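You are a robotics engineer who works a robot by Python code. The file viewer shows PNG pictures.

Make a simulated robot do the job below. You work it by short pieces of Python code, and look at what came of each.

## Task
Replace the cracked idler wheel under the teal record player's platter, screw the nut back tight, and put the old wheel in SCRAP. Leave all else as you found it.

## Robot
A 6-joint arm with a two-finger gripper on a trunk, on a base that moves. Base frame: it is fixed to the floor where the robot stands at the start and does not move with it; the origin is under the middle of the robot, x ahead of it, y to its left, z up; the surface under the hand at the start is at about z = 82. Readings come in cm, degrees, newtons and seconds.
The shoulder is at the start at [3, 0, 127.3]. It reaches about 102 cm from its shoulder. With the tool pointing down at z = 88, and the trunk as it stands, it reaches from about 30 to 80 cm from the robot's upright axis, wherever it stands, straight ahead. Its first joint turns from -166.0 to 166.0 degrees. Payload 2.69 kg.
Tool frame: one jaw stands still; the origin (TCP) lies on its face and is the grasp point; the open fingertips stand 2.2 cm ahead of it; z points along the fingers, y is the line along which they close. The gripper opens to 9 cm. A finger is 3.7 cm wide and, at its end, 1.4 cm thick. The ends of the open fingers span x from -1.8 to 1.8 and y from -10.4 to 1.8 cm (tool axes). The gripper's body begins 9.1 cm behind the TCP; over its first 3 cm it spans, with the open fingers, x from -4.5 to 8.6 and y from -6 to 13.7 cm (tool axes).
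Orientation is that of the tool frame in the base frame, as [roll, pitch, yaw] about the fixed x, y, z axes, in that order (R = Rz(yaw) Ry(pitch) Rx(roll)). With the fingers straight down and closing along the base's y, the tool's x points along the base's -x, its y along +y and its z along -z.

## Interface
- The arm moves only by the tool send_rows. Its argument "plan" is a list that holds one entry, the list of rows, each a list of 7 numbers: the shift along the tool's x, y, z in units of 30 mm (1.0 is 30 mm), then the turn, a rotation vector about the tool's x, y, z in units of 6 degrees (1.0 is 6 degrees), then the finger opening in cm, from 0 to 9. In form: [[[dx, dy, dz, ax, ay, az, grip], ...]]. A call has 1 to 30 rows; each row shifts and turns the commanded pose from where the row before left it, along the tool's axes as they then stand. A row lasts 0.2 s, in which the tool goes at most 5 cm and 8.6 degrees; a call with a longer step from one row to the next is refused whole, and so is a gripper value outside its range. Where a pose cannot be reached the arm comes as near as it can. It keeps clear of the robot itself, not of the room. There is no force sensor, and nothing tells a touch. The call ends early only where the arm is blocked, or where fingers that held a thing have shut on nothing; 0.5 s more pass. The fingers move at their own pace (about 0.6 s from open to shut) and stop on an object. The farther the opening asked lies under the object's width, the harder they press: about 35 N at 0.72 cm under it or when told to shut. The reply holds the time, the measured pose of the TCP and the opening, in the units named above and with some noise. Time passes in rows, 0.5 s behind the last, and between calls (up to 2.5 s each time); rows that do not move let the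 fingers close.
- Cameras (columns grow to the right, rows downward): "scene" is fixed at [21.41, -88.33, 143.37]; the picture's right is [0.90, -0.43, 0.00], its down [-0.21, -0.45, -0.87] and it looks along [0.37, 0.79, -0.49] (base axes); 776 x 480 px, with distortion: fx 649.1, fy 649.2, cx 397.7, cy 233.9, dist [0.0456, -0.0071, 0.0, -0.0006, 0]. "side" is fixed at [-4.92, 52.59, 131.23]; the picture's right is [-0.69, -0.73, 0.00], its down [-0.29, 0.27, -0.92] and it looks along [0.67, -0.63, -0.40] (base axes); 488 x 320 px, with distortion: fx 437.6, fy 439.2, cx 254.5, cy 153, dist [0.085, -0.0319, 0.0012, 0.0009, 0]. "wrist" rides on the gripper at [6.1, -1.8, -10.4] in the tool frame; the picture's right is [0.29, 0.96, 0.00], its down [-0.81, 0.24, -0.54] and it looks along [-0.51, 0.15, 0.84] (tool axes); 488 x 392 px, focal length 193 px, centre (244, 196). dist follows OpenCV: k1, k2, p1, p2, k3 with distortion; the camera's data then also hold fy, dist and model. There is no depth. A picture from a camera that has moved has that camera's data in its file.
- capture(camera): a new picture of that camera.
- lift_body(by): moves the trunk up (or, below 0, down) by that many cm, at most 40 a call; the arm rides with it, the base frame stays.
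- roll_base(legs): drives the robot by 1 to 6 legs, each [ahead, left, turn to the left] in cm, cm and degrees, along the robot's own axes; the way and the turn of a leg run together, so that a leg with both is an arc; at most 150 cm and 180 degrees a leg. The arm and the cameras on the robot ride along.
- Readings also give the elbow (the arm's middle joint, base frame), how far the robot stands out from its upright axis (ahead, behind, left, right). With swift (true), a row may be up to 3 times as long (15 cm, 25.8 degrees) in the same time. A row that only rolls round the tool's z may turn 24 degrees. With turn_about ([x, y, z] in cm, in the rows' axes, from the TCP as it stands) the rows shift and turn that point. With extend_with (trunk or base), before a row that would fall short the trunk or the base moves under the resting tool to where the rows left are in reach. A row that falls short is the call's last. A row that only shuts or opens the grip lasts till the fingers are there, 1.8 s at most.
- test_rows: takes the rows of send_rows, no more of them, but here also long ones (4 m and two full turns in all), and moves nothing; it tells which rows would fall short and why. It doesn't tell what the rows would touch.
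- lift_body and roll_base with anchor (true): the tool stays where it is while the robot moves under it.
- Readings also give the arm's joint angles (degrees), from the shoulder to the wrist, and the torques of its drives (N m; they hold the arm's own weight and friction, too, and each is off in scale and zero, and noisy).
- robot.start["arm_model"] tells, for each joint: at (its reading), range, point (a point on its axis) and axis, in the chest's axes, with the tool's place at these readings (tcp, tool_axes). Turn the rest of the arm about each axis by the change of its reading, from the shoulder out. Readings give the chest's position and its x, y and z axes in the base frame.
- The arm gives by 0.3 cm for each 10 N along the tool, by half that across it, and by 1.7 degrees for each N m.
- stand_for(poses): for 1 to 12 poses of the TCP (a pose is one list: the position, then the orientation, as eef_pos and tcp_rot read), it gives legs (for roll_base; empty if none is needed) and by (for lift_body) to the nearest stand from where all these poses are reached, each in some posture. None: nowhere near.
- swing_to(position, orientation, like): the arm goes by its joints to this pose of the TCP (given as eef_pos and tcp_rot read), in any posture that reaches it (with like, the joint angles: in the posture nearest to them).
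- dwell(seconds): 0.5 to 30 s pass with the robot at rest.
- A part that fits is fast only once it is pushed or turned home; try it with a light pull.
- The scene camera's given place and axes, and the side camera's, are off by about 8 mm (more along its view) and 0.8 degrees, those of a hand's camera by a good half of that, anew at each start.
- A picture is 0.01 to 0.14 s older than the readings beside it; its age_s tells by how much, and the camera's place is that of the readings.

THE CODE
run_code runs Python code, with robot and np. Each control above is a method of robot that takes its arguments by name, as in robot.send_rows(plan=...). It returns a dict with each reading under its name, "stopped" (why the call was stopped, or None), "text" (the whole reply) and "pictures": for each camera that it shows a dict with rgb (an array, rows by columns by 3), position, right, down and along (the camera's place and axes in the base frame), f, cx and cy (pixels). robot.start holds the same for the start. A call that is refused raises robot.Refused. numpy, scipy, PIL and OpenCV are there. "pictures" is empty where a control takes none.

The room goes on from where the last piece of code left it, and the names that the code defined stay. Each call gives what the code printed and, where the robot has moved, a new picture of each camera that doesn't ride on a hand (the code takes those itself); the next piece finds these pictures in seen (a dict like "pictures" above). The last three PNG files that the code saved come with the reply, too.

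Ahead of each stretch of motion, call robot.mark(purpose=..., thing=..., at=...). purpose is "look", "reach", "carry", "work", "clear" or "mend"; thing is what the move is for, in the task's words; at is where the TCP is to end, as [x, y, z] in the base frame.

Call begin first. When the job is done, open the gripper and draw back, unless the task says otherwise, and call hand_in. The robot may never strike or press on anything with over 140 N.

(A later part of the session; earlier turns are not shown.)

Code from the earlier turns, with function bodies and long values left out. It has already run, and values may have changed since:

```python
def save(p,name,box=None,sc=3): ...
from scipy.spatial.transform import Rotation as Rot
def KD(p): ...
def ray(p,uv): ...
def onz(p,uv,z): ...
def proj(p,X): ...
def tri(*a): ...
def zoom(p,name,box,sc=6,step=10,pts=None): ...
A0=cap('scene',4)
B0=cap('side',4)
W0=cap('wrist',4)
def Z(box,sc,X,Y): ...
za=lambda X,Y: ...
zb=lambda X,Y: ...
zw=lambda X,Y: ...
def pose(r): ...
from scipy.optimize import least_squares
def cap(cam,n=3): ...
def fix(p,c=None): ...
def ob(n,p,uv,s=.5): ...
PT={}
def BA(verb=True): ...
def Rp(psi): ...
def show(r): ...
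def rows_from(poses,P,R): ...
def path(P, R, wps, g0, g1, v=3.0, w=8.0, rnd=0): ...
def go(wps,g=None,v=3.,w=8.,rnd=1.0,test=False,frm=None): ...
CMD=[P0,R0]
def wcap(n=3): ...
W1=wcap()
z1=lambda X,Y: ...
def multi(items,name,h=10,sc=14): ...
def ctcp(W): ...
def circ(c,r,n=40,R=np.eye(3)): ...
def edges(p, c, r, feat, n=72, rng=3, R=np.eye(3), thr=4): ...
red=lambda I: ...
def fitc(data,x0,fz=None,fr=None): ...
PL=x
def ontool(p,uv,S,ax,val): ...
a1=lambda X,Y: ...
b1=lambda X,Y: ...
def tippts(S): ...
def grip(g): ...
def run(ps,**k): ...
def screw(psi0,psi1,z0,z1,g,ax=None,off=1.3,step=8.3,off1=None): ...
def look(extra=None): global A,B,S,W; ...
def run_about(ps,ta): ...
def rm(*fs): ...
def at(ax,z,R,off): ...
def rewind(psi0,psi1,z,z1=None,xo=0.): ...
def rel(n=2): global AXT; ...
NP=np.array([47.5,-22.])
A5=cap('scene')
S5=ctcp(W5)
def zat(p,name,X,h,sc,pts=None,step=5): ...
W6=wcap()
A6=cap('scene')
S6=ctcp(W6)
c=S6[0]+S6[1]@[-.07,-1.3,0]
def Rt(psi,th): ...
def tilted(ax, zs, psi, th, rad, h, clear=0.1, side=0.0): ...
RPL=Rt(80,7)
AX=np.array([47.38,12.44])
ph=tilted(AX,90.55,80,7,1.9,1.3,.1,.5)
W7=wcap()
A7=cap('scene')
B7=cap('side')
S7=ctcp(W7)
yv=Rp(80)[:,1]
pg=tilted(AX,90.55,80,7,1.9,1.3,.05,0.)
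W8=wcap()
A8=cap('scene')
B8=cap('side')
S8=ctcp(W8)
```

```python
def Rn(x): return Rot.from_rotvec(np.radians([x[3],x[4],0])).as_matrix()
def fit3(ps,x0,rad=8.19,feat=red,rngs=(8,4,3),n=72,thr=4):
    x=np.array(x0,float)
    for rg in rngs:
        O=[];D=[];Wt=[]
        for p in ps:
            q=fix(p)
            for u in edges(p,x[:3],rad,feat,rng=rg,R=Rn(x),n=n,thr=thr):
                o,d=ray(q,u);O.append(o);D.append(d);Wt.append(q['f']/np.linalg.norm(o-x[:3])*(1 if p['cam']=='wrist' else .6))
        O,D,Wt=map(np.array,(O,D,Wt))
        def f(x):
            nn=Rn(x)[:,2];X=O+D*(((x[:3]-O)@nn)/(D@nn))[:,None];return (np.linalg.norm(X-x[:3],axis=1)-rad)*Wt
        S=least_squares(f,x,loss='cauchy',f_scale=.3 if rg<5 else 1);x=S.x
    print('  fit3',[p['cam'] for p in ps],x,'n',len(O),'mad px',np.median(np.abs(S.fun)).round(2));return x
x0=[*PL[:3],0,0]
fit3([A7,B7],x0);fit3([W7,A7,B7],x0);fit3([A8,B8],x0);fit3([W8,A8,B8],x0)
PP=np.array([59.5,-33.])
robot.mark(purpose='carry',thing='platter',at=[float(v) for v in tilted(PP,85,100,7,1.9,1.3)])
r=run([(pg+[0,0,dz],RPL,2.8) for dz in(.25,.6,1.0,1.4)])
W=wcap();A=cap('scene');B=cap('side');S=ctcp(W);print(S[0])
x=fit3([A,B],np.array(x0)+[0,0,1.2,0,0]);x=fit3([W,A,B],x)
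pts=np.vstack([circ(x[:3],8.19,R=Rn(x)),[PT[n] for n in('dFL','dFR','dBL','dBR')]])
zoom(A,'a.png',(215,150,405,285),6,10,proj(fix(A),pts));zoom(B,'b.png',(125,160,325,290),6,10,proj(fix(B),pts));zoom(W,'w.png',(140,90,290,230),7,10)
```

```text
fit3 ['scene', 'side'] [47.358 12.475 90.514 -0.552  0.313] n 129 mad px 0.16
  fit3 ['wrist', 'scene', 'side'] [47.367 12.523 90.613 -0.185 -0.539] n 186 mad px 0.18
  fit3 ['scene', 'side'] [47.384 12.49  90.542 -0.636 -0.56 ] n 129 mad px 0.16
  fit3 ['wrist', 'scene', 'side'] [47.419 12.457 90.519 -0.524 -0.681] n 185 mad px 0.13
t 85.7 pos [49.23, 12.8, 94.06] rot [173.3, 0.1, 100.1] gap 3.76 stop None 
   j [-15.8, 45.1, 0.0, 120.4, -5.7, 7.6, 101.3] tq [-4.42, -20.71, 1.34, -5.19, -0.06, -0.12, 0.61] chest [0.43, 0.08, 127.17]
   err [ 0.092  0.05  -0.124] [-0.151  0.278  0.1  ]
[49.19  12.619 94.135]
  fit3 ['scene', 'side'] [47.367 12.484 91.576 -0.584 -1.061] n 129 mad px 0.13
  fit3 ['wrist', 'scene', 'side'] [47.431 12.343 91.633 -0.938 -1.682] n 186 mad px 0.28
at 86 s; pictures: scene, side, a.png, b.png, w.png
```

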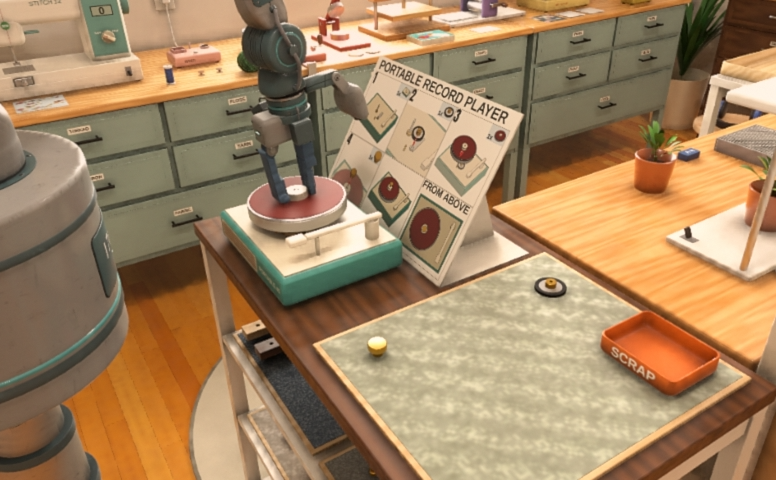

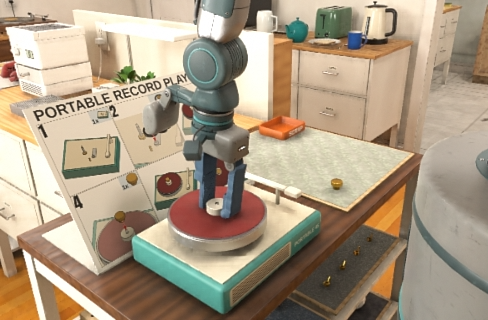

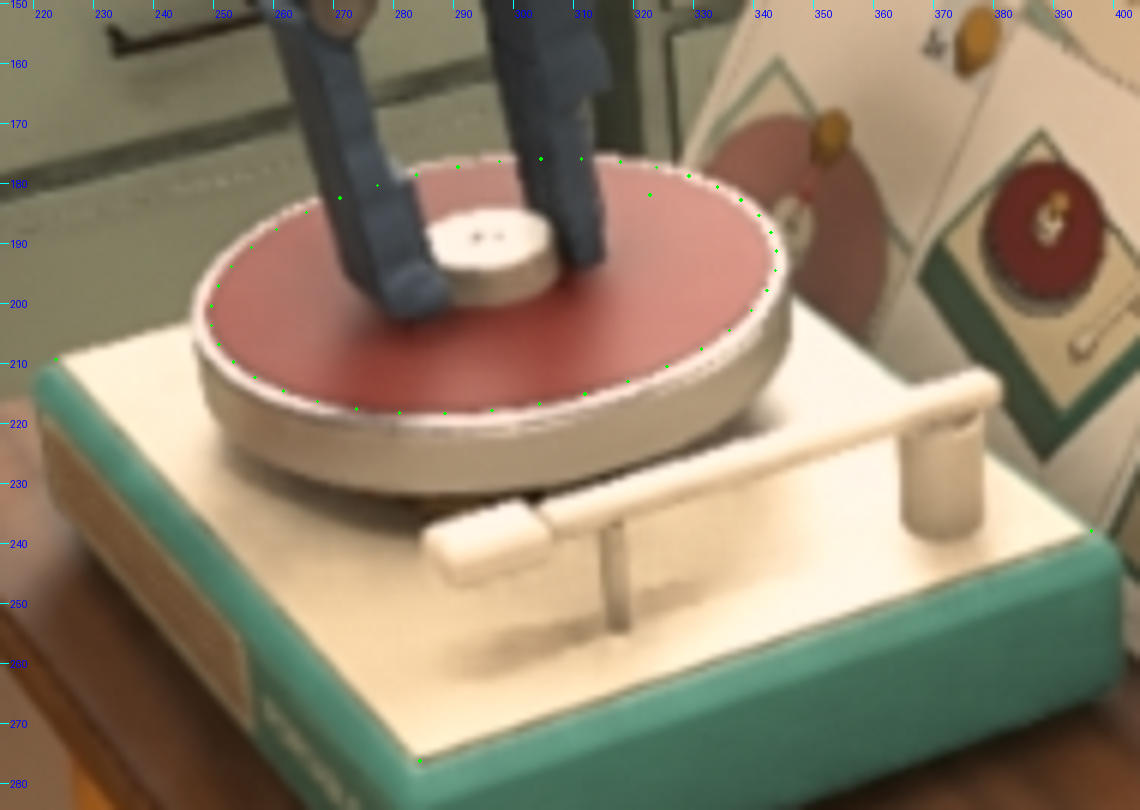

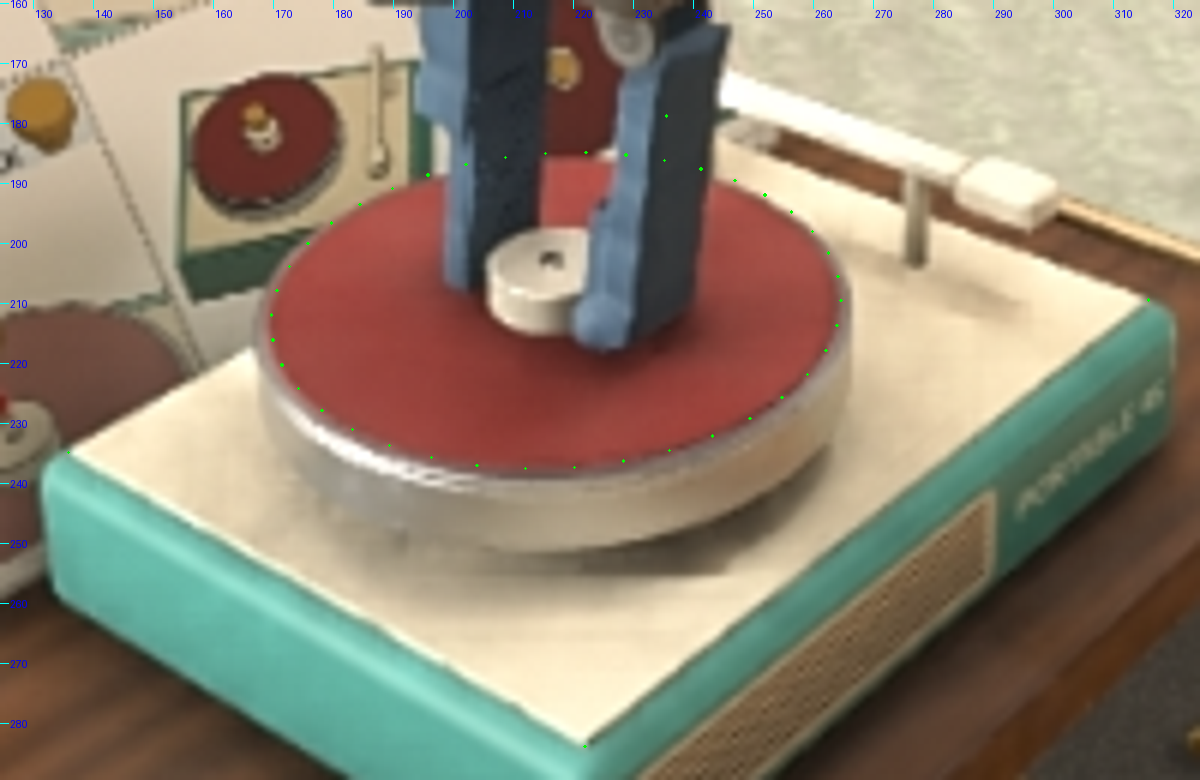

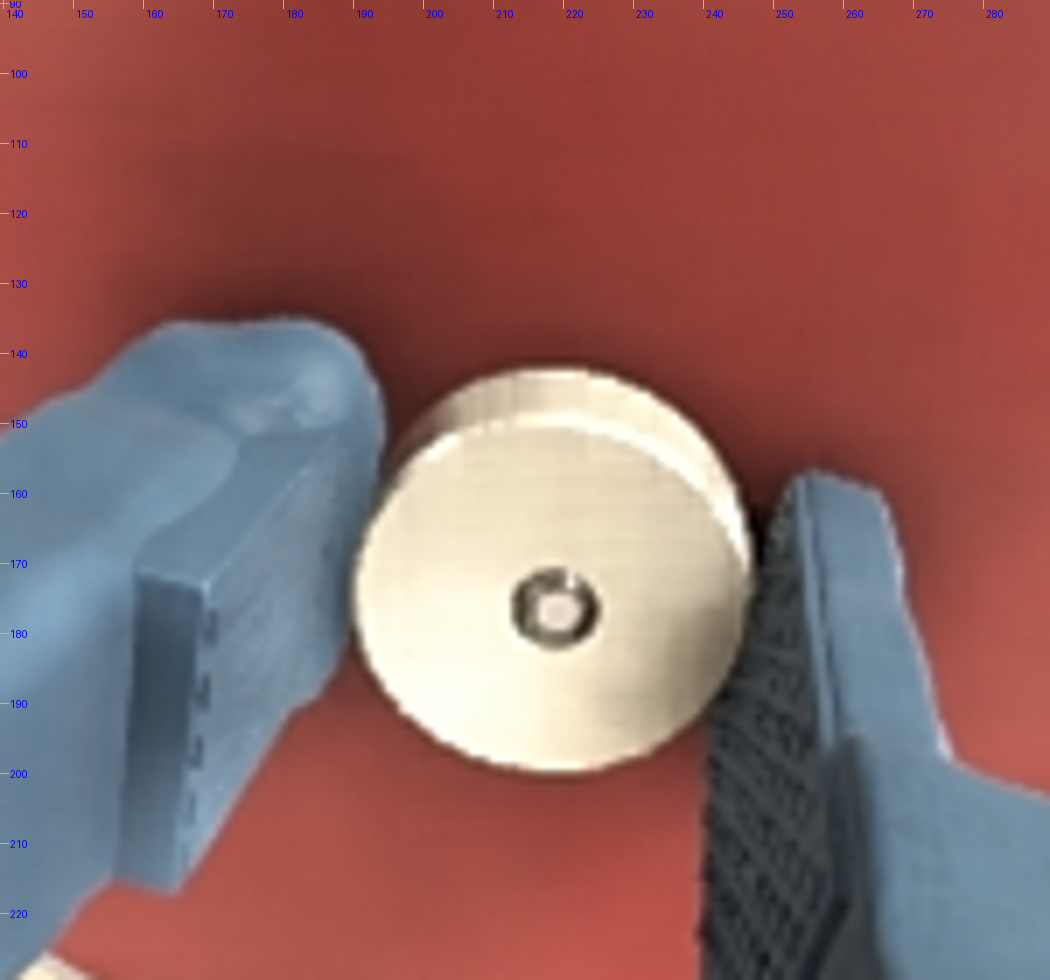

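```python
RPL2=Rt(80,6.1)
HT=np.array([-.03,-1.99,2.2]) # platter top centre in the tool
c0=pg+RPL@HT
def held(c,R,T): return np.array(c)-R@T
r=run([(held(c0+[0,0,dz],RPL2,HT),RPL2,2.8) for dz in(1.9,2.5,3.1,3.7,4.3,4.9,5.6,6.5,7.5,8.2)])
W=wcap();A=cap('scene');B=cap('side');S=ctcp(W);print(S[0])
x=fit3([A,B],np.array(x0)+[0,0,7.9,0,0]);x=fit3([W],x);print(S[1].T@(x[:3]-S[0]))
pts=np.vstack([circ(x[:3],8.19,R=Rn(x)),[PT[n] for n in('dFL','dFR','dBL','dBR')]])
zoom(A,'a.png',(215,125,405,285),6,10,proj(fix(A),pts));zoom(B,'b.png',(125,135,325,290),6,10,proj(fix(B),pts));zoom(W,'w.png',(140,90,290,230),7,10)
```

```text
t 88.1 pos [49.28, 12.87, 100.97] rot [173.8, 0.1, 100.1] gap 3.76 stop None 
   j [-16.0, 35.9, 0.0, 121.4, -2.9, 16.5, 98.6] tq [-4.04, -18.48, 0.86, -4.98, -0.24, 0.31, 0.64] chest [0.43, 0.1, 127.17]
   err [0.104 0.113 0.014] [-0.081 -0.116  0.1  ]
[ 48.983  12.802 100.929]
  fit3 ['scene', 'side'] [47.363 12.589 98.55  -0.938 -0.486] n 127 mad px 0.13
  fit3 ['wrist'] [47.221 12.463 98.496 -0.662 -0.534] n 57 mad px 0.07
[-0.011 -2.041  2.232]
at 88 s; pictures: scene, side, a.png, b.png, w.png
```

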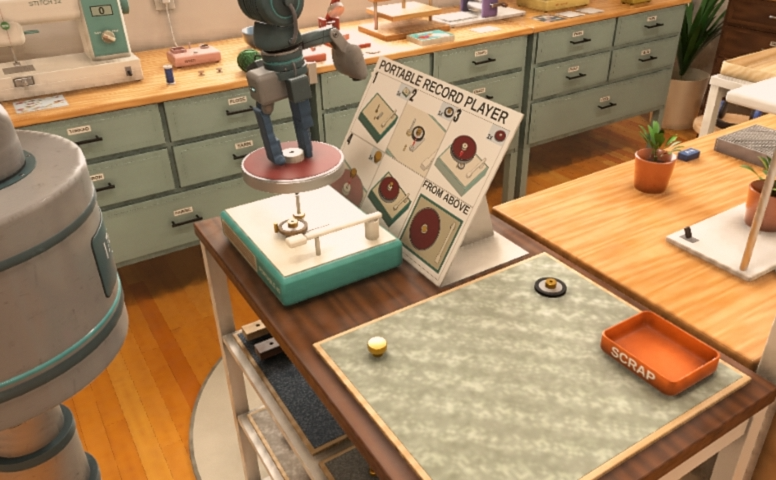

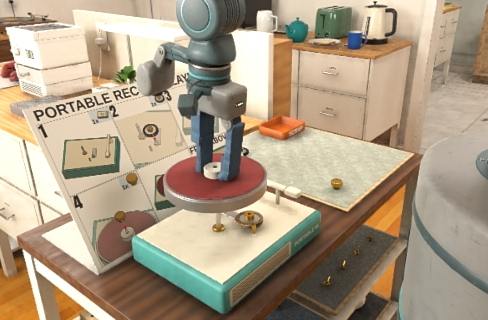

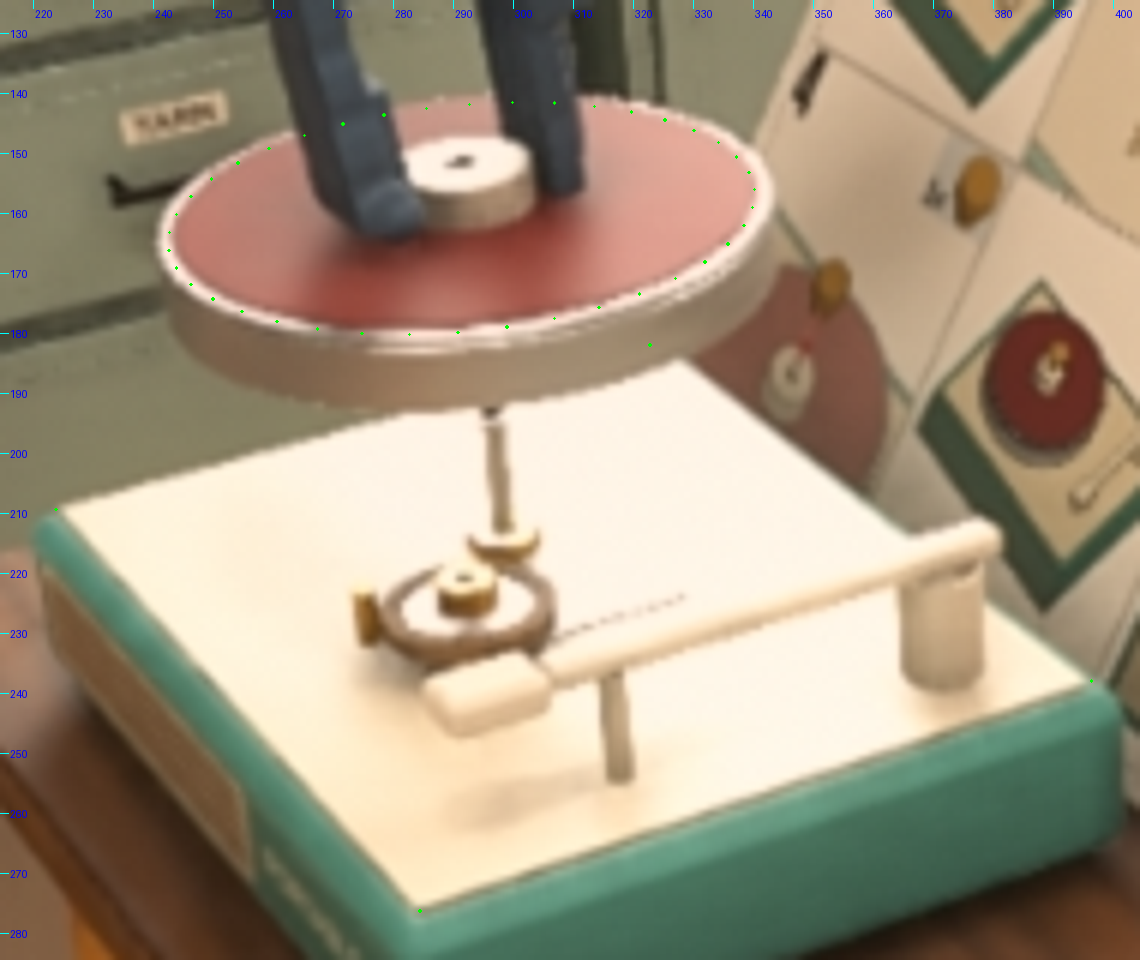

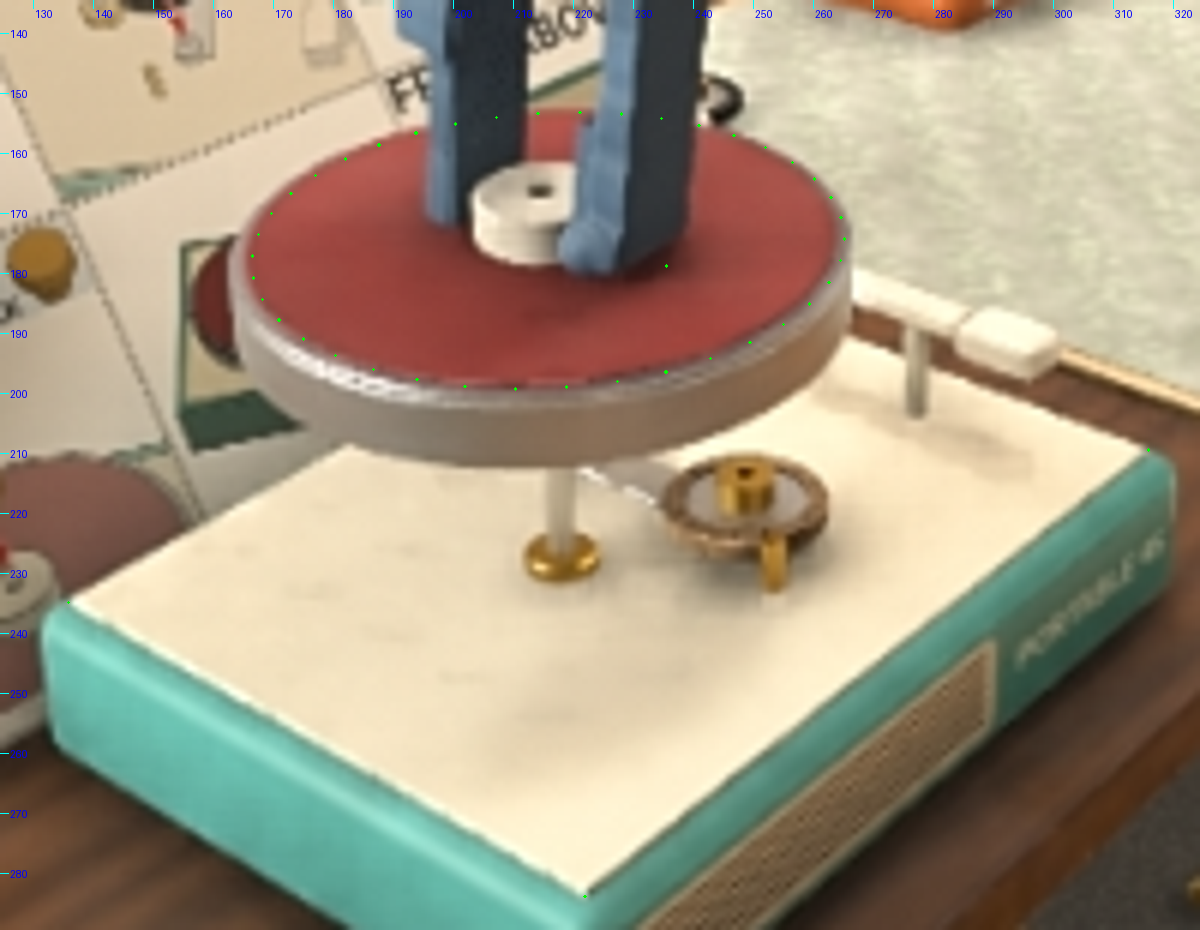

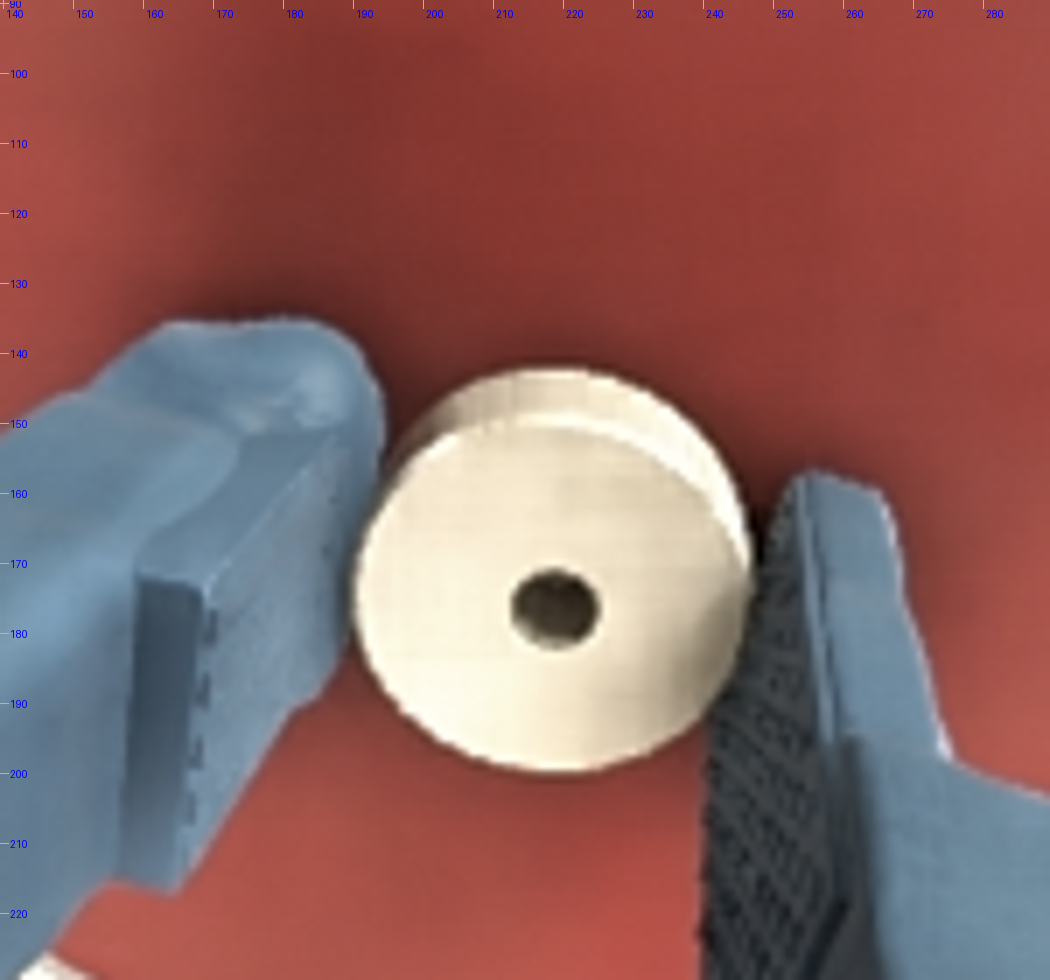

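```python
RP3=Rt(100,6.1)
r=go([(held([49.5,-10,98.7],Rt(90,6.1),HT),Rt(90,6.1)),(held([*PP,93],RP3,HT),RP3),(held([*PP,86.2],RP3,HT),RP3,1.8)],v=2.6,rnd=1.5)
W=wcap();A9=cap('scene',6);B9=cap('side',6);S=ctcp(W);print(S[0])
x=fit3([A9,B9],[*PP,86.1,0,0]);x=fit3([W],x);print(S[1].T@(x[:3]-S[0]))
pts=np.vstack([circ(x[:3],8.19,R=Rn(x)),circ(x[:3]-[0,0,2.3],8.55,R=Rn(x))])
zat(A9,'p.png',x[:3]-[0,0,1],70,7,pts,10)
zoom(A9,'a.png',(265,180,335,250),15,5);zoom(B9,'b.png',(200,190,275,245),16,5)
```

```text
t 94.0 pos [61.4, -33.06, 88.54] rot [173.8, 0.2, 80.1] gap 3.76 stop None 
   j [30.2, 65.9, 0.0, 77.5, 3.9, 30.6, 66.5] tq [-3.87, -25.15, 1.1, -6.56, -0.12, 0.3, 0.54] chest [0.53, -0.28, 127.34]
   err [ 0.176  0.213 -0.059] [-0.214 -0.064  0.1  ]
[ 61.432 -33.036  88.55 ]
  fit3 ['scene', 'side'] [ 59.644 -32.745  85.992  -0.664  -0.486] n 131 mad px 0.1
  fit3 ['wrist'] [ 59.682 -32.747  86.13   -0.613  -0.375] n 57 mad px 0.07
[-0.013 -2.025  2.215]
p.png (np.int64(423), np.int64(288)) 7
at 94 s; pictures: scene, side, p.png, a.png, b.png
```

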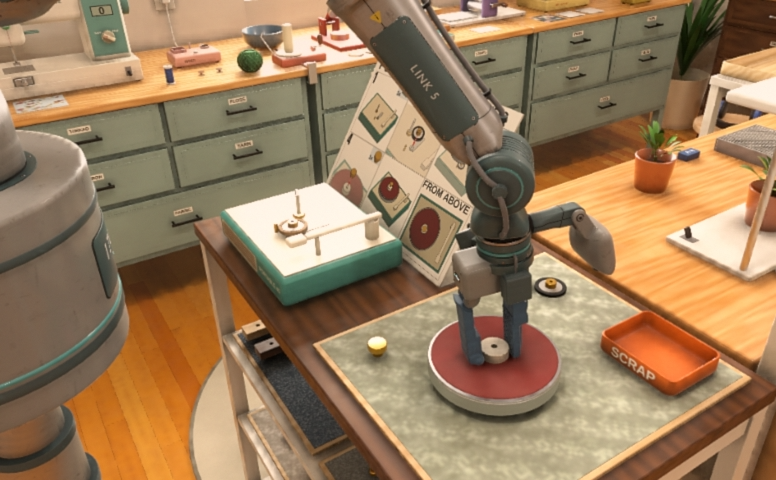

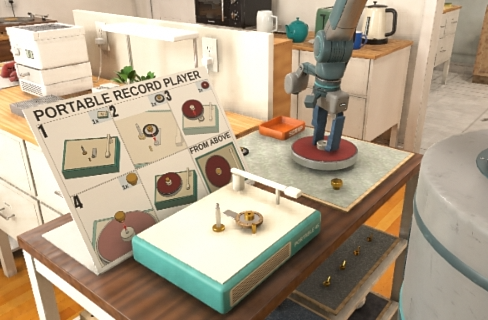

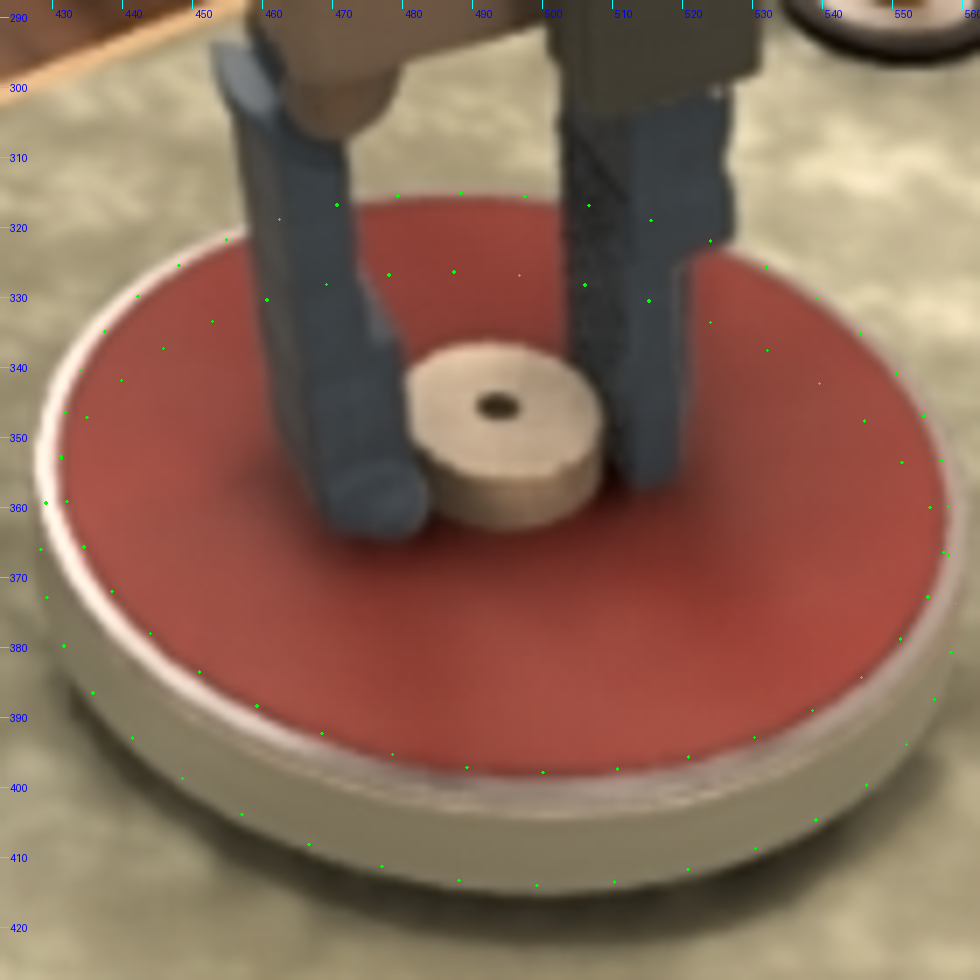

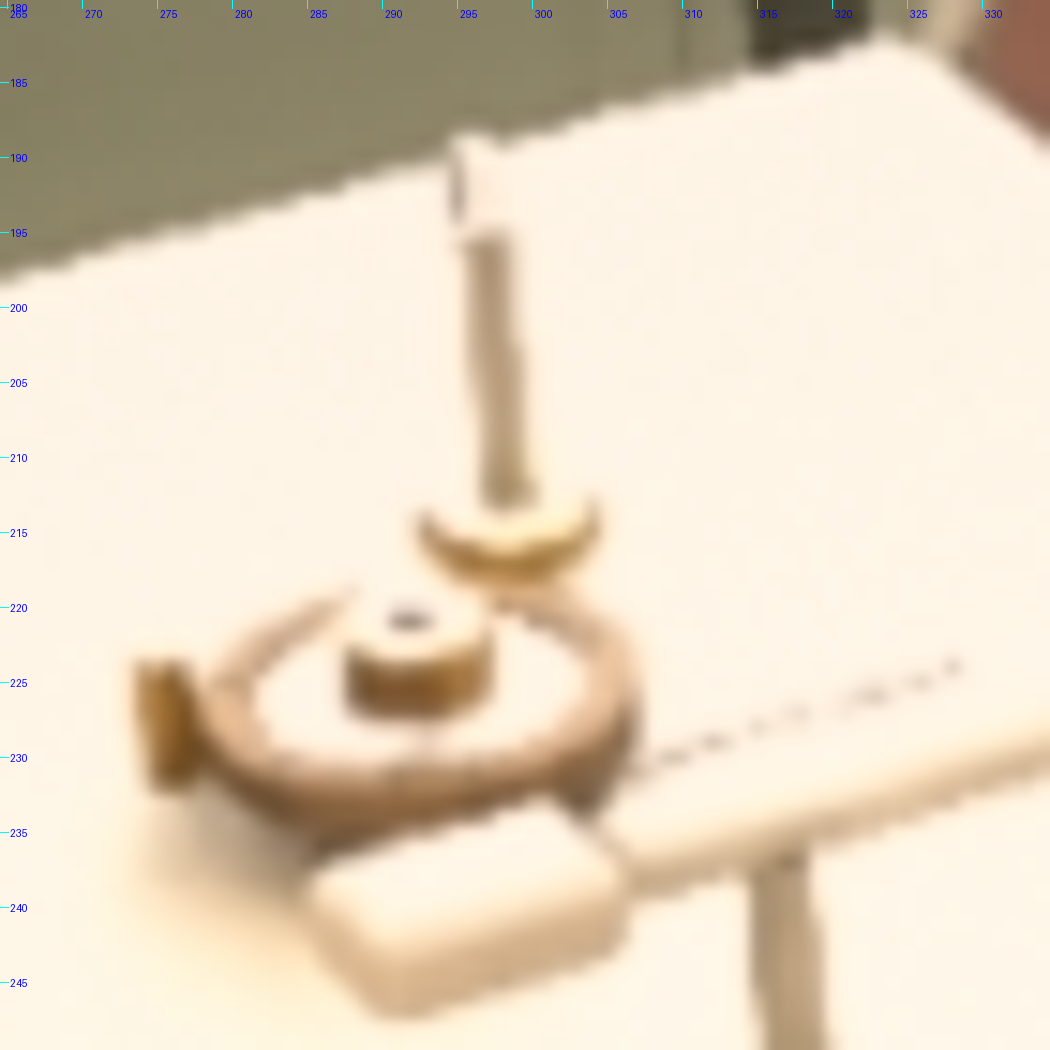

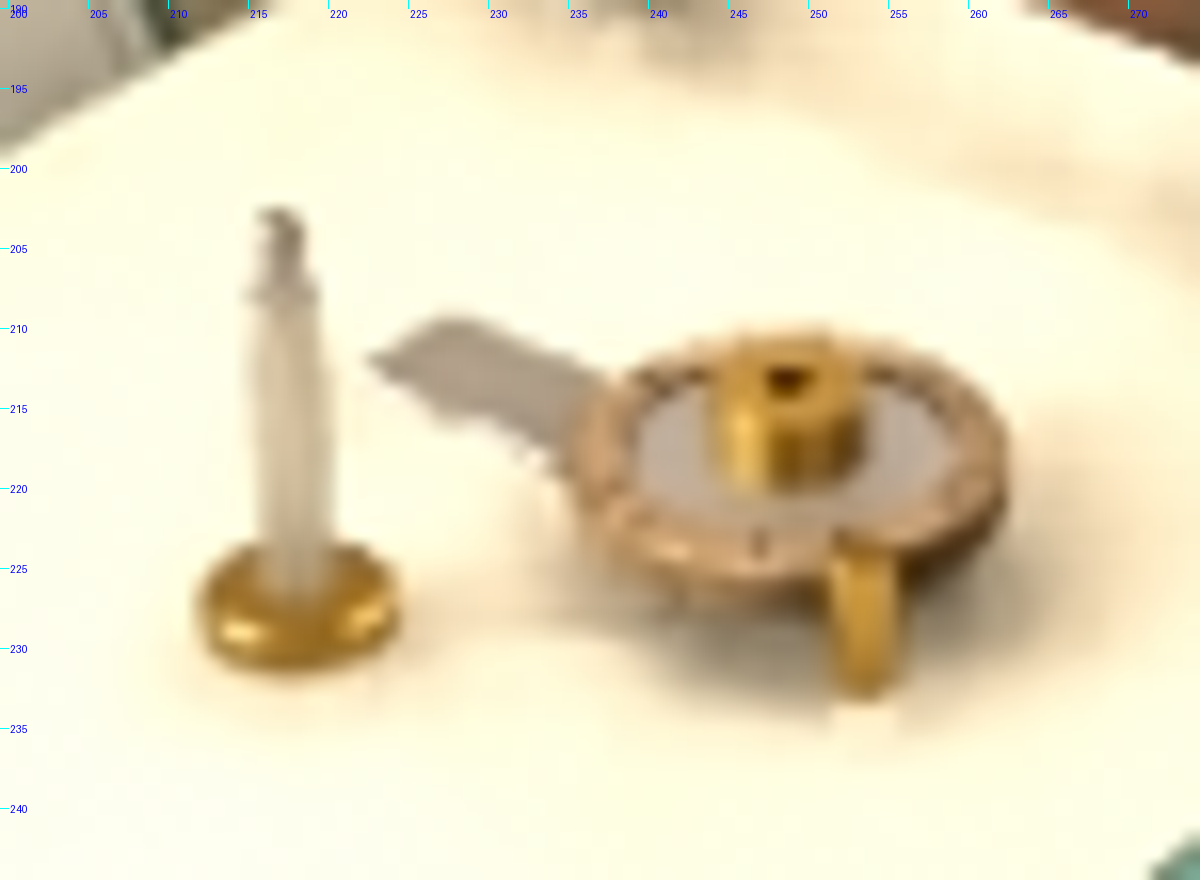

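```python
r=run([(held([*PP,z],RP3,HT),RP3,2.8) for z in(85.7,85.35,85.15,85.0)])
W=wcap();A=cap('scene');B=cap('side');x=fit3([A,B],[*PP,85.1,0,0]);x=fit3([W],x);PLM=x.copy()
a9=lambda X,Y:Z((265,180),15,X,Y);b9=lambda X,Y:Z((200,190),16,X,Y);fa,fb=fix(A9),fix(B9)
OW=tri((fa,a9(410,621)),(fb,b9(789,379)));print('old hub top',OW);OW=OW[0]
print('spindle top',tri((fa,a9(472,141)),(fb,b9(279,213))),'collar',tri((fa,a9(508,512)),(fb,b9(299,592))))
print('pin top',tri((fa,a9(160,657)),(fb,b9(866,545))),'pin base',tri((fa,a9(176,783)),(fb,b9(864,688))))
print('wheel top centre',tri((fa,a9(421,690)),(fb,b9(790,456))))
print('lever end',onz(fb,b9(365,360),87.8),onz(fb,b9(455,315),87.8))
print('headshell',tri((fix(A0),za(600,545)),(fix(B0),zb(1175,246))),'pivot',tri((fix(A0),za(1140,385)),(fix(B0),zb(792,105))))
def wheelpts(c,hh=.9,rh=.85,rw=2.4,t=.55): c=np.array(c);return np.vstack([circ(c,rh,20),circ(c-[0,0,hh],rh,20),circ(c-[0,0,hh-.1],rw),circ(c-[0,0,hh-.1+t],rw)])
zat(A9,'a.png',OW-[0,0,.8],22,20,wheelpts(OW));zat(B9,'b.png',OW-[0,0,.8],22,20,wheelpts(OW));zat(A0,'n.png',PT['whl']-[0,0,.8],22,20,wheelpts(PT['whl']))
```

```text
t 95.1 pos [61.48, -33.11, 87.38] rot [173.8, 0.1, 80.0] gap 3.76 stop None 
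   j [30.3, 67.3, 0.0, 76.4, 4.0, 30.3, 66.4] tq [-4.24, -25.75, 1.38, -6.02, -0.22, 0.43, 0.5] chest [0.52, -0.29, 127.34]
   err [ 0.256  0.163 -0.019] [-0.116 -0.081  0.   ]
  fit3 ['scene', 'side'] [ 59.673 -32.85   84.85   -0.261  -0.394] n 130 mad px 0.08
  fit3 ['wrist'] [ 59.604 -32.766  85.164  -0.183  -0.37 ] n 57 mad px 0.06
old hub top (array([44.78,  7.4 , 89.76]), [0.03, 0.03])
spindle top (array([47.38, 12.5 , 92.91]), [0.02, 0.02]) collar (array([47.34, 12.46, 88.08]), [0.01, 0.01])
pin top (array([42.21,  8.63, 89.35]), [0.04, 0.04]) pin base (array([42.19,  8.73, 87.61]), [0.01, 0.01])
wheel top centre (array([44.8 ,  7.43, 88.81]), [0.02, 0.02])
lever end [50.921  8.587 87.8  ] [50.956  7.175 87.8  ]
headshell (array([42.74, -1.78, 91.88]), [0.01, 0.01]) pivot (array([56.41, -0.15, 91.77]), [0.02, 0.02])
a.png (np.int64(270), np.int64(202)) 20
b.png (np.int64(226), np.int64(195)) 20
n.png (np.int64(527), np.int64(263)) 20
at 95 s; pictures: scene, side, a.png, b.png, n.png
```

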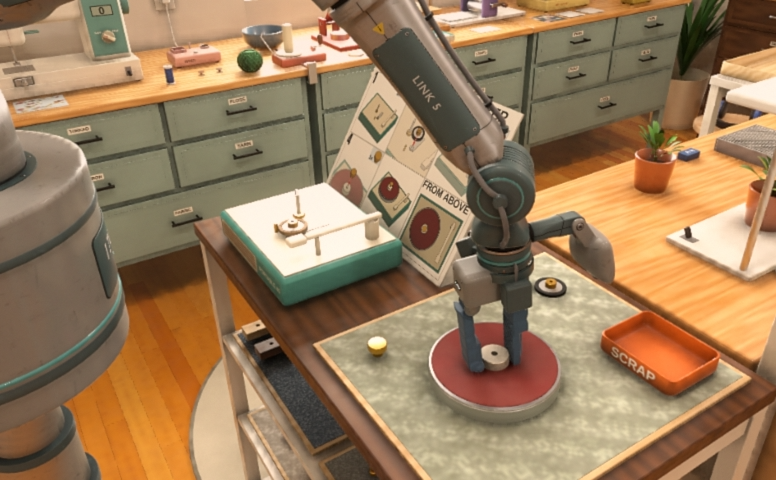

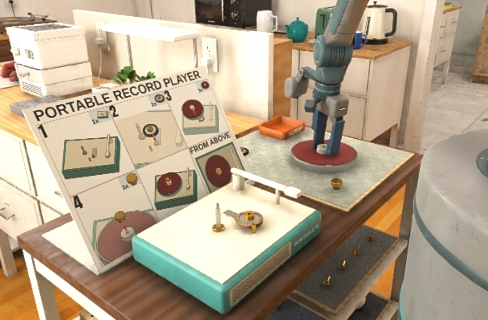

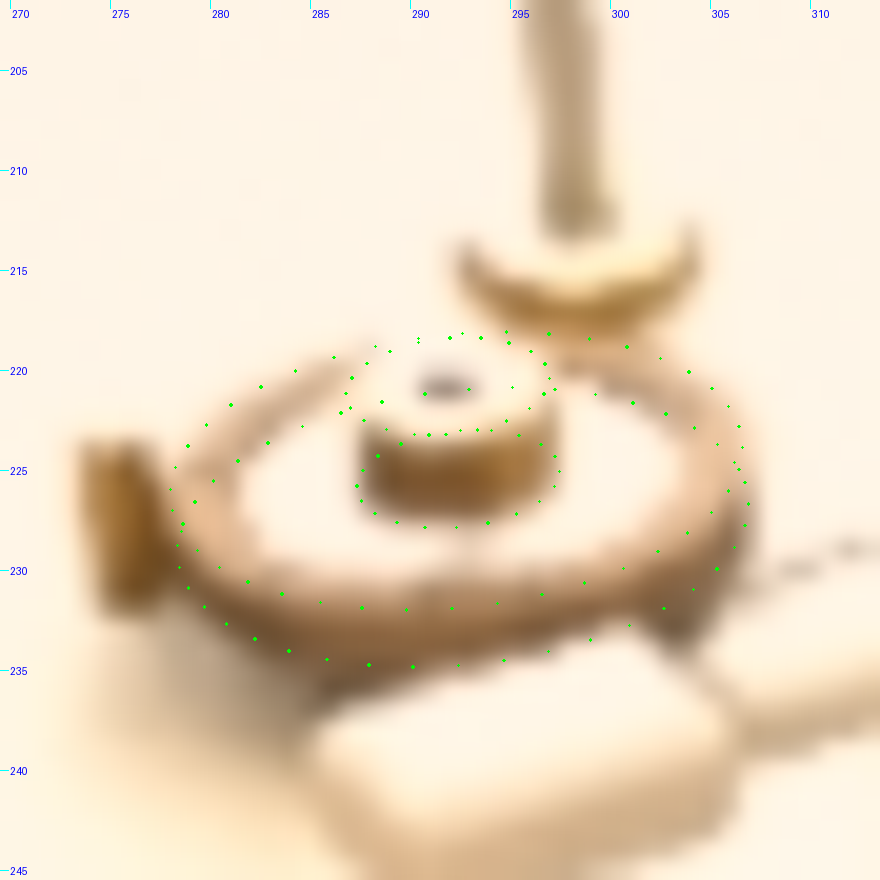

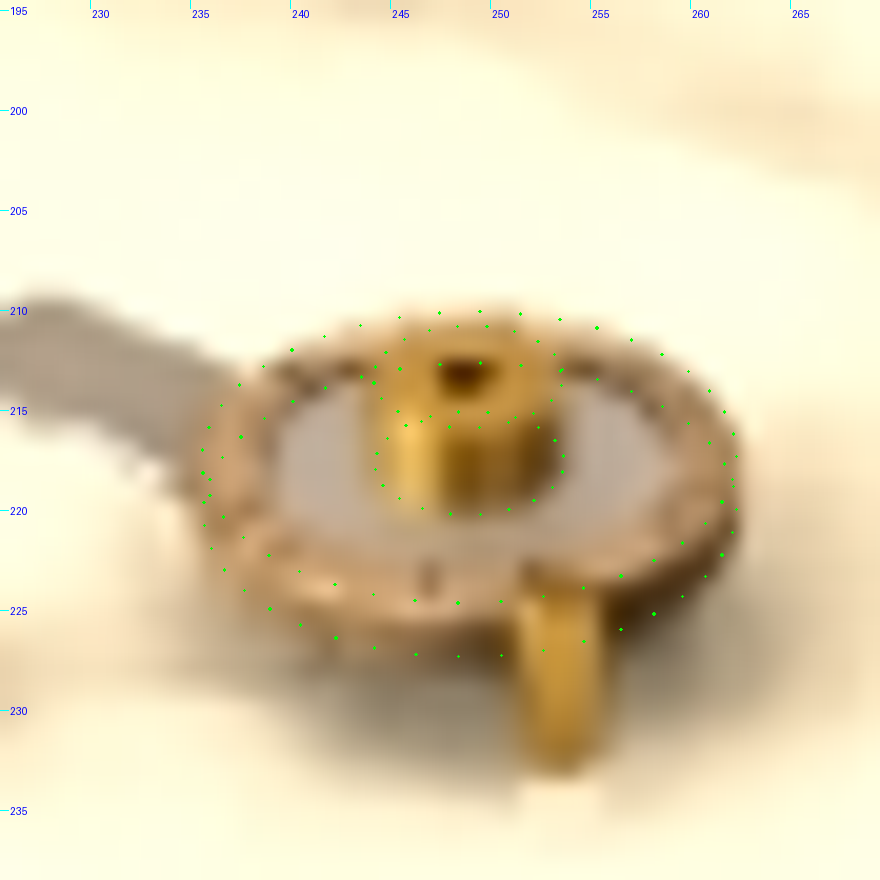

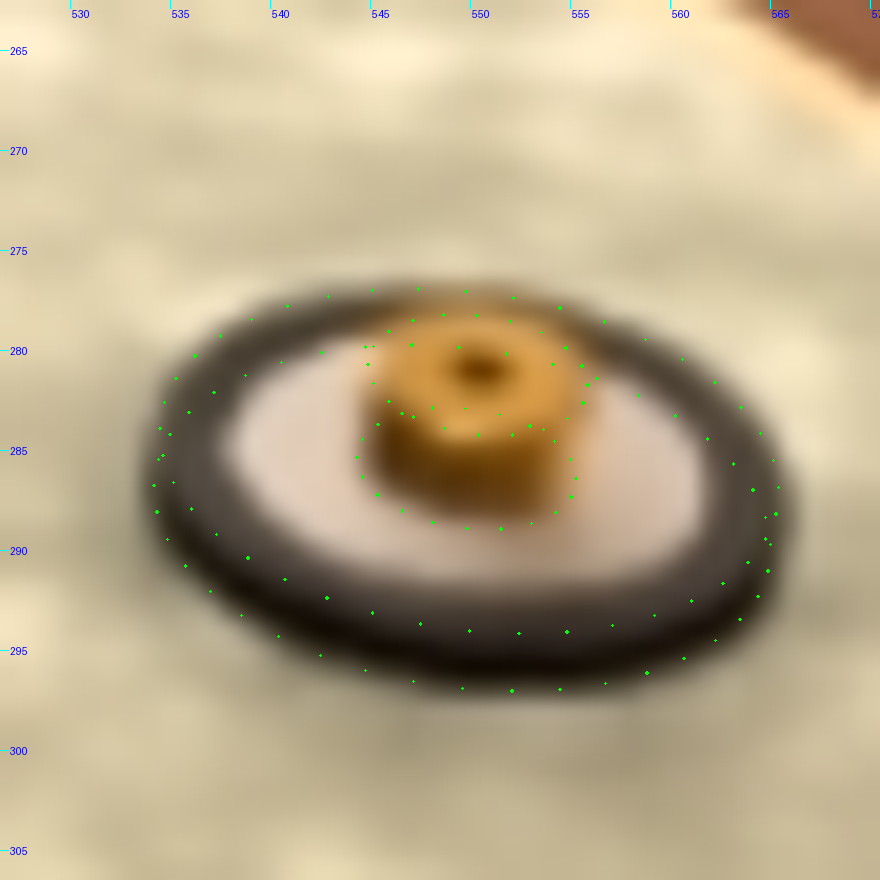

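```python
a0=lambda X,Y:Z((500,230),5,X,Y);b0=lambda X,Y:Z((225,100),6.5,X,Y);w0=lambda X,Y:Z((120,10),4.5,X,Y)
fa,fb,fw=fix(A0),fix(B0),fix(W0)
TC=[tri((fa,a0(517,515)),(fb,b0(378,208)),(fw,w0(434,975))),tri((fa,a0(866,764)),(fb,b0(516,142)),(fw,w0(222,955))),tri((fa,a0(1094,625)),(fb,b0(368,105)),(fw,w0(228,1067))),tri((fa,a0(735,406)),(fb,b0(226,170)),(fw,w0(420,1084)))]
for t in TC:print(t)
SC=np.mean([t[0] for t in TC],0);print('tray rim centre',SC)
print('floor things',onz(fix(W1),(55,170),0),onz(fix(W1),(12,190),0),onz(fix(W1),(140,293),0),onz(fix(W0),(0,0),0),onz(fix(W0),(290,0),0))
AM=robot.start['arm_model']
def fk(q):
    p=np.array(AM['tcp'],float);R=np.array(AM['tool_axes'],float).T
    for i in (6,5,4,3,1,0):
        ax=np.array(AM['axis'][i]);Q=Rot.from_rotvec(ax/np.linalg.norm(ax)*np.radians(q[i]-AM['at'][i])).as_matrix();o=np.array(AM['point'][i]);p=o+Q@(p-o);R=Q@R
    return p,R
def ik(p,R,ch,psi):
    j1=-np.degrees(np.arctan2(p[1]-ch[1],p[0]-ch[0]-2.7))
    def f(q):
        a,b=fk(np.insert(q,2,0));return np.concatenate([a+ch-p,20*Rot.from_matrix(b@R.T).as_rotvec()])
    S=least_squares(f,[j1,40,100,0,25,psi-j1]);return S.x.round(0),round(S.cost,2)
T={'old':(tilted(OW,88.96,37,18,.85,.8),37,18),'scrap':(tilted(SC,83.4,140,18,.85,.8),140,18),'scrap+':(tilted(SC,90,140,18,.85,.8),140,18),'new':(tilted(PT['whl'],83.1,104,18,.85,.8),104,18),'plat':(tilted(PP,85,100,7,1.9,1.3),100,7),'platin':(pg,60,7),'nut':(at(NP,85,Rp(-60),1.3),-60,0),'nutin':(at(AX,95,Rp(0),1.3),0,0)}
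for ch in([.4,0,127.3],[.4,0,107],[3.1,-20,127.3],[3.1,-20,107]):
    print(ch)
    for k,(p,psi,th) in T.items():print('  ',k,*ik(p,Rt(psi,th),np.array(ch),psi))
print(robot.stand_for(poses=[[*map(float,p),*map(float,Rot.from_matrix(Rt(psi,th)).as_euler('xyz',degrees=True))] for p,psi,th in T.values()])['text'])
```

```text
(array([ 76.13, -34.79,  85.24]), [0.06, 0.03, 0.06])
(array([ 77.76, -45.92,  85.14]), [0.28, 0.07, 0.33])
(array([ 86.43, -44.8 ,  85.22]), [0.03, 0.16, 0.13])
(array([ 84.87, -33.67,  85.12]), [0.18, 0.13, 0.11])
tray rim centre [ 81.297 -39.795  85.18 ]
floor things [-54.547 -93.325   0.   ] [ -85.946 -120.436   -0.   ] [   6.301 -221.037    0.   ] [  49.488 -151.643    0.   ] [ 11.459 -26.047   0.   ]
[0.4, 0, 127.3]
   old [ -2.  49. 130. -53. -18.  92.] 0.0
   scrap [ 25.  99.  12.  -9.  46. 119.] 7.31
   scrap+ [ 25.  94.  12.  -9.  52. 118.] 4.04
   new [15. 81. 51.  1. 30. 88.] 0.0
   plat [31. 68. 75.  5. 30. 65.] 0.0
   platin [-14.  48. 119.  17.   7.  57.] 0.0
   nut [ 26.  60. 109.   0.  12. -87.] 0.0
   nutin [-17.  45. 118.   1.  17.  16.] 0.0
[0.4, 0, 107]
   old [ -2.  18. 133.  40.  22.   3.] 0.0
   scrap [ 25.  84.  12.  -8.  64. 117.] 2.2
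   scrap+ [ 25.  80.  12.  -8.  68. 116.] 2.66
   new [15. 60. 61.  1. 41. 89.] 0.0
   plat [31. 48. 81.  4. 45. 67.] 0.0
   platin [-14.  22. 120.   4.  32.  71.] 0.0
   nut [ 26.  34. 115.   0.  31. -87.] 0.0
   nutin [-17.  21. 117.   0.  43.  17.] 0.0
[3.1, -20, 127.3]
   old [-32.  50. 125. -30. -13. 100.] 0.0
   scrap [ 12.  83.  45. -18.  39. 141.] 0.0
   scrap+ [ 12.  75.  52. -17.  40. 140.] 0.0
   new [ -1.  74.  69. -13.  21. 117.] 0.0
   plat [14. 60. 99.  2. 14. 84.] 0.0
   platin [-37.  51. 108.  -3.  14. 100.] 0.0
   nut [  2.  57. 122.   7.   1. -69.] 0.0
   nutin [-39.  50. 104.   0.  26.  38.] 0.0
[3.1, -20, 107]
   old [-32.  21. 128.  24.  16.  46.] 0.0
   scrap [ 12.  62.  56. -15.  48. 137.] 0.0
   scrap+ [ 12.  58.  54. -14.  54. 135.] 0.0
   new [ -1.  53.  77.  -8.  33. 112.] 0.0
   plat [ 14.  37. 104.   1.  33.  85.] 0.0
   platin [-37.  28. 108.  -1.  36.  98.] 0.0
   nut [  2.  27. 129.   0.  24. -62.] 0.0
   nutin [-39.  29. 103.   0.  48.  39.] 0.0
legs: [[7.5, -22.5, 0.0]]
by: -10.0
at 95 s; pictures: scene, side
```

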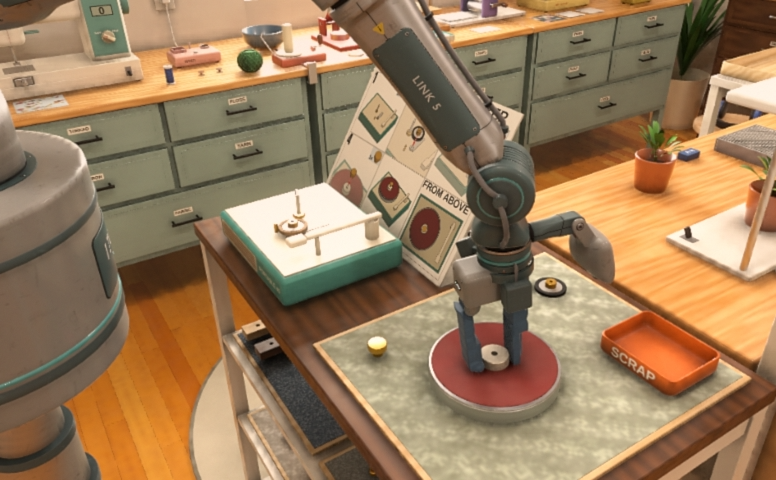

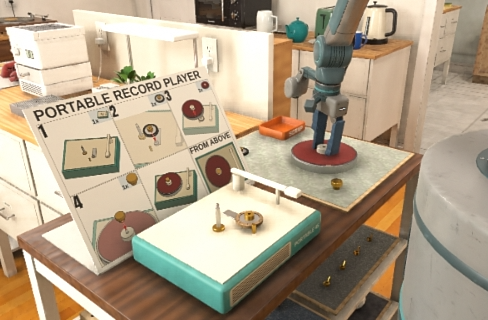

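```python
p=held([*PP,84.9],RP3,HT);yv=Rp(100)[:,1]
robot.mark(purpose='clear',thing='platter',at=[float(v) for v in p+[0,0,9]])
r=run([(p,RP3,2.8),(p,RP3,5.2),(p+yv*.3+[0,0,.4],RP3,5.2),(p+yv*.4+[0,0,2],RP3,5.2),(p+[0,1,4.5],RP3,5.2),(p+[-1,2.5,7],RP3,5.2),(p+[-2,4.5,8.5],RP3,5.2)])
robot.mark(purpose='reach',thing='cracked idler wheel',at=[float(v) for v in tilted(OW,88.96,37,18,.85,.8)])
r=robot.lift_body(by=-22,anchor=True);show(r)
r=robot.roll_base(legs=[[2.3,-17,0]],anchor=True);show(r);print(r['text'])
W10=wcap();A10=cap('scene');B10=cap('side');S=ctcp(W10);print(S[0],CMD[0])
PLM=fit3([A10,B10],[*PP,85,0,0]);fit3([W10],PLM)
zoom(W10,'w.png',(0,0,488,392),2.8,20,pts=proj(fix(W10),np.array(list(PT.values()))));zat(A10,'a.png',S[0],30,12,tippts(S))
```

```text
t 97.2 pos [59.21, -28.36, 95.94] rot [173.8, 0.2, 80.0] gap 5.16 stop None 
   j [27.4, 53.9, 0.0, 90.6, 3.4, 29.3, 69.7] tq [-3.47, -22.75, 1.69, -7.16, 0.06, 0.37, 0.6] chest [0.49, -0.07, 127.35]
   err [-0.014  0.413  0.141] [-0.214 -0.064  0.   ]
t 101.1 pos [59.25, -28.35, 95.96] rot [174.1, 0.1, 80.0] gap 5.16 stop None 
   j [27.4, 34.7, 0.0, 87.4, 2.2, 51.8, 71.3] tq [-2.8, -20.31, 1.59, -7.14, -0.02, 0.1, 0.49] chest [0.31, -0.18, 105.29]
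t 105.1 pos [59.22, -27.82, 95.87] rot [174.0, 0.1, 80.1] gap 5.16 stop None 
   j [11.8, 25.0, 0.0, 104.2, 0.1, 44.5, 88.1] tq [-3.73, -17.25, 1.3, -7.34, -0.38, 0.38, 0.47] chest [2.58, -16.72, 105.25]
time: 105.1
eef_pos: [59.22, -27.82, 95.87]
tcp_rot: [174.0, 0.1, 80.1]
finger_gap: 5.16
joint angles: [11.8, 25.0, 0.0, 104.2, 0.1, 44.5, 88.1]
joint torques: [-3.73, -17.25, 1.3, -7.34, -0.38, 0.38, 0.47]
elbow: [25.65, -20.92, 140.36]
trunk travel left (down, up): [-12.2, 41.8]
robot x, y, heading: [2.08, -16.8, -0.2]
stands out: [71.3, 27.0, 27.0, 27.0]
chest position: [2.58, -16.72, 105.25]
chest axes: [[1.0, 0.0016, -0.0029], [-0.0016, 1.0, 0.0004], [0.0029, -0.0004, 1.0]]
[ 59.132 -27.9    95.981] [ 59.224 -28.773  95.799]
  fit3 ['scene', 'side'] [ 59.691 -32.877  84.762  -0.079   0.116] n 144 mad px 0.09
  fit3 ['wrist'] [ 59.566 -32.944  84.998   0.079   0.262] n 62 mad px 0.09
a.png (np.int64(444), np.int64(242)) 12
at 105 s; pictures: scene, side, w.png, a.png
```

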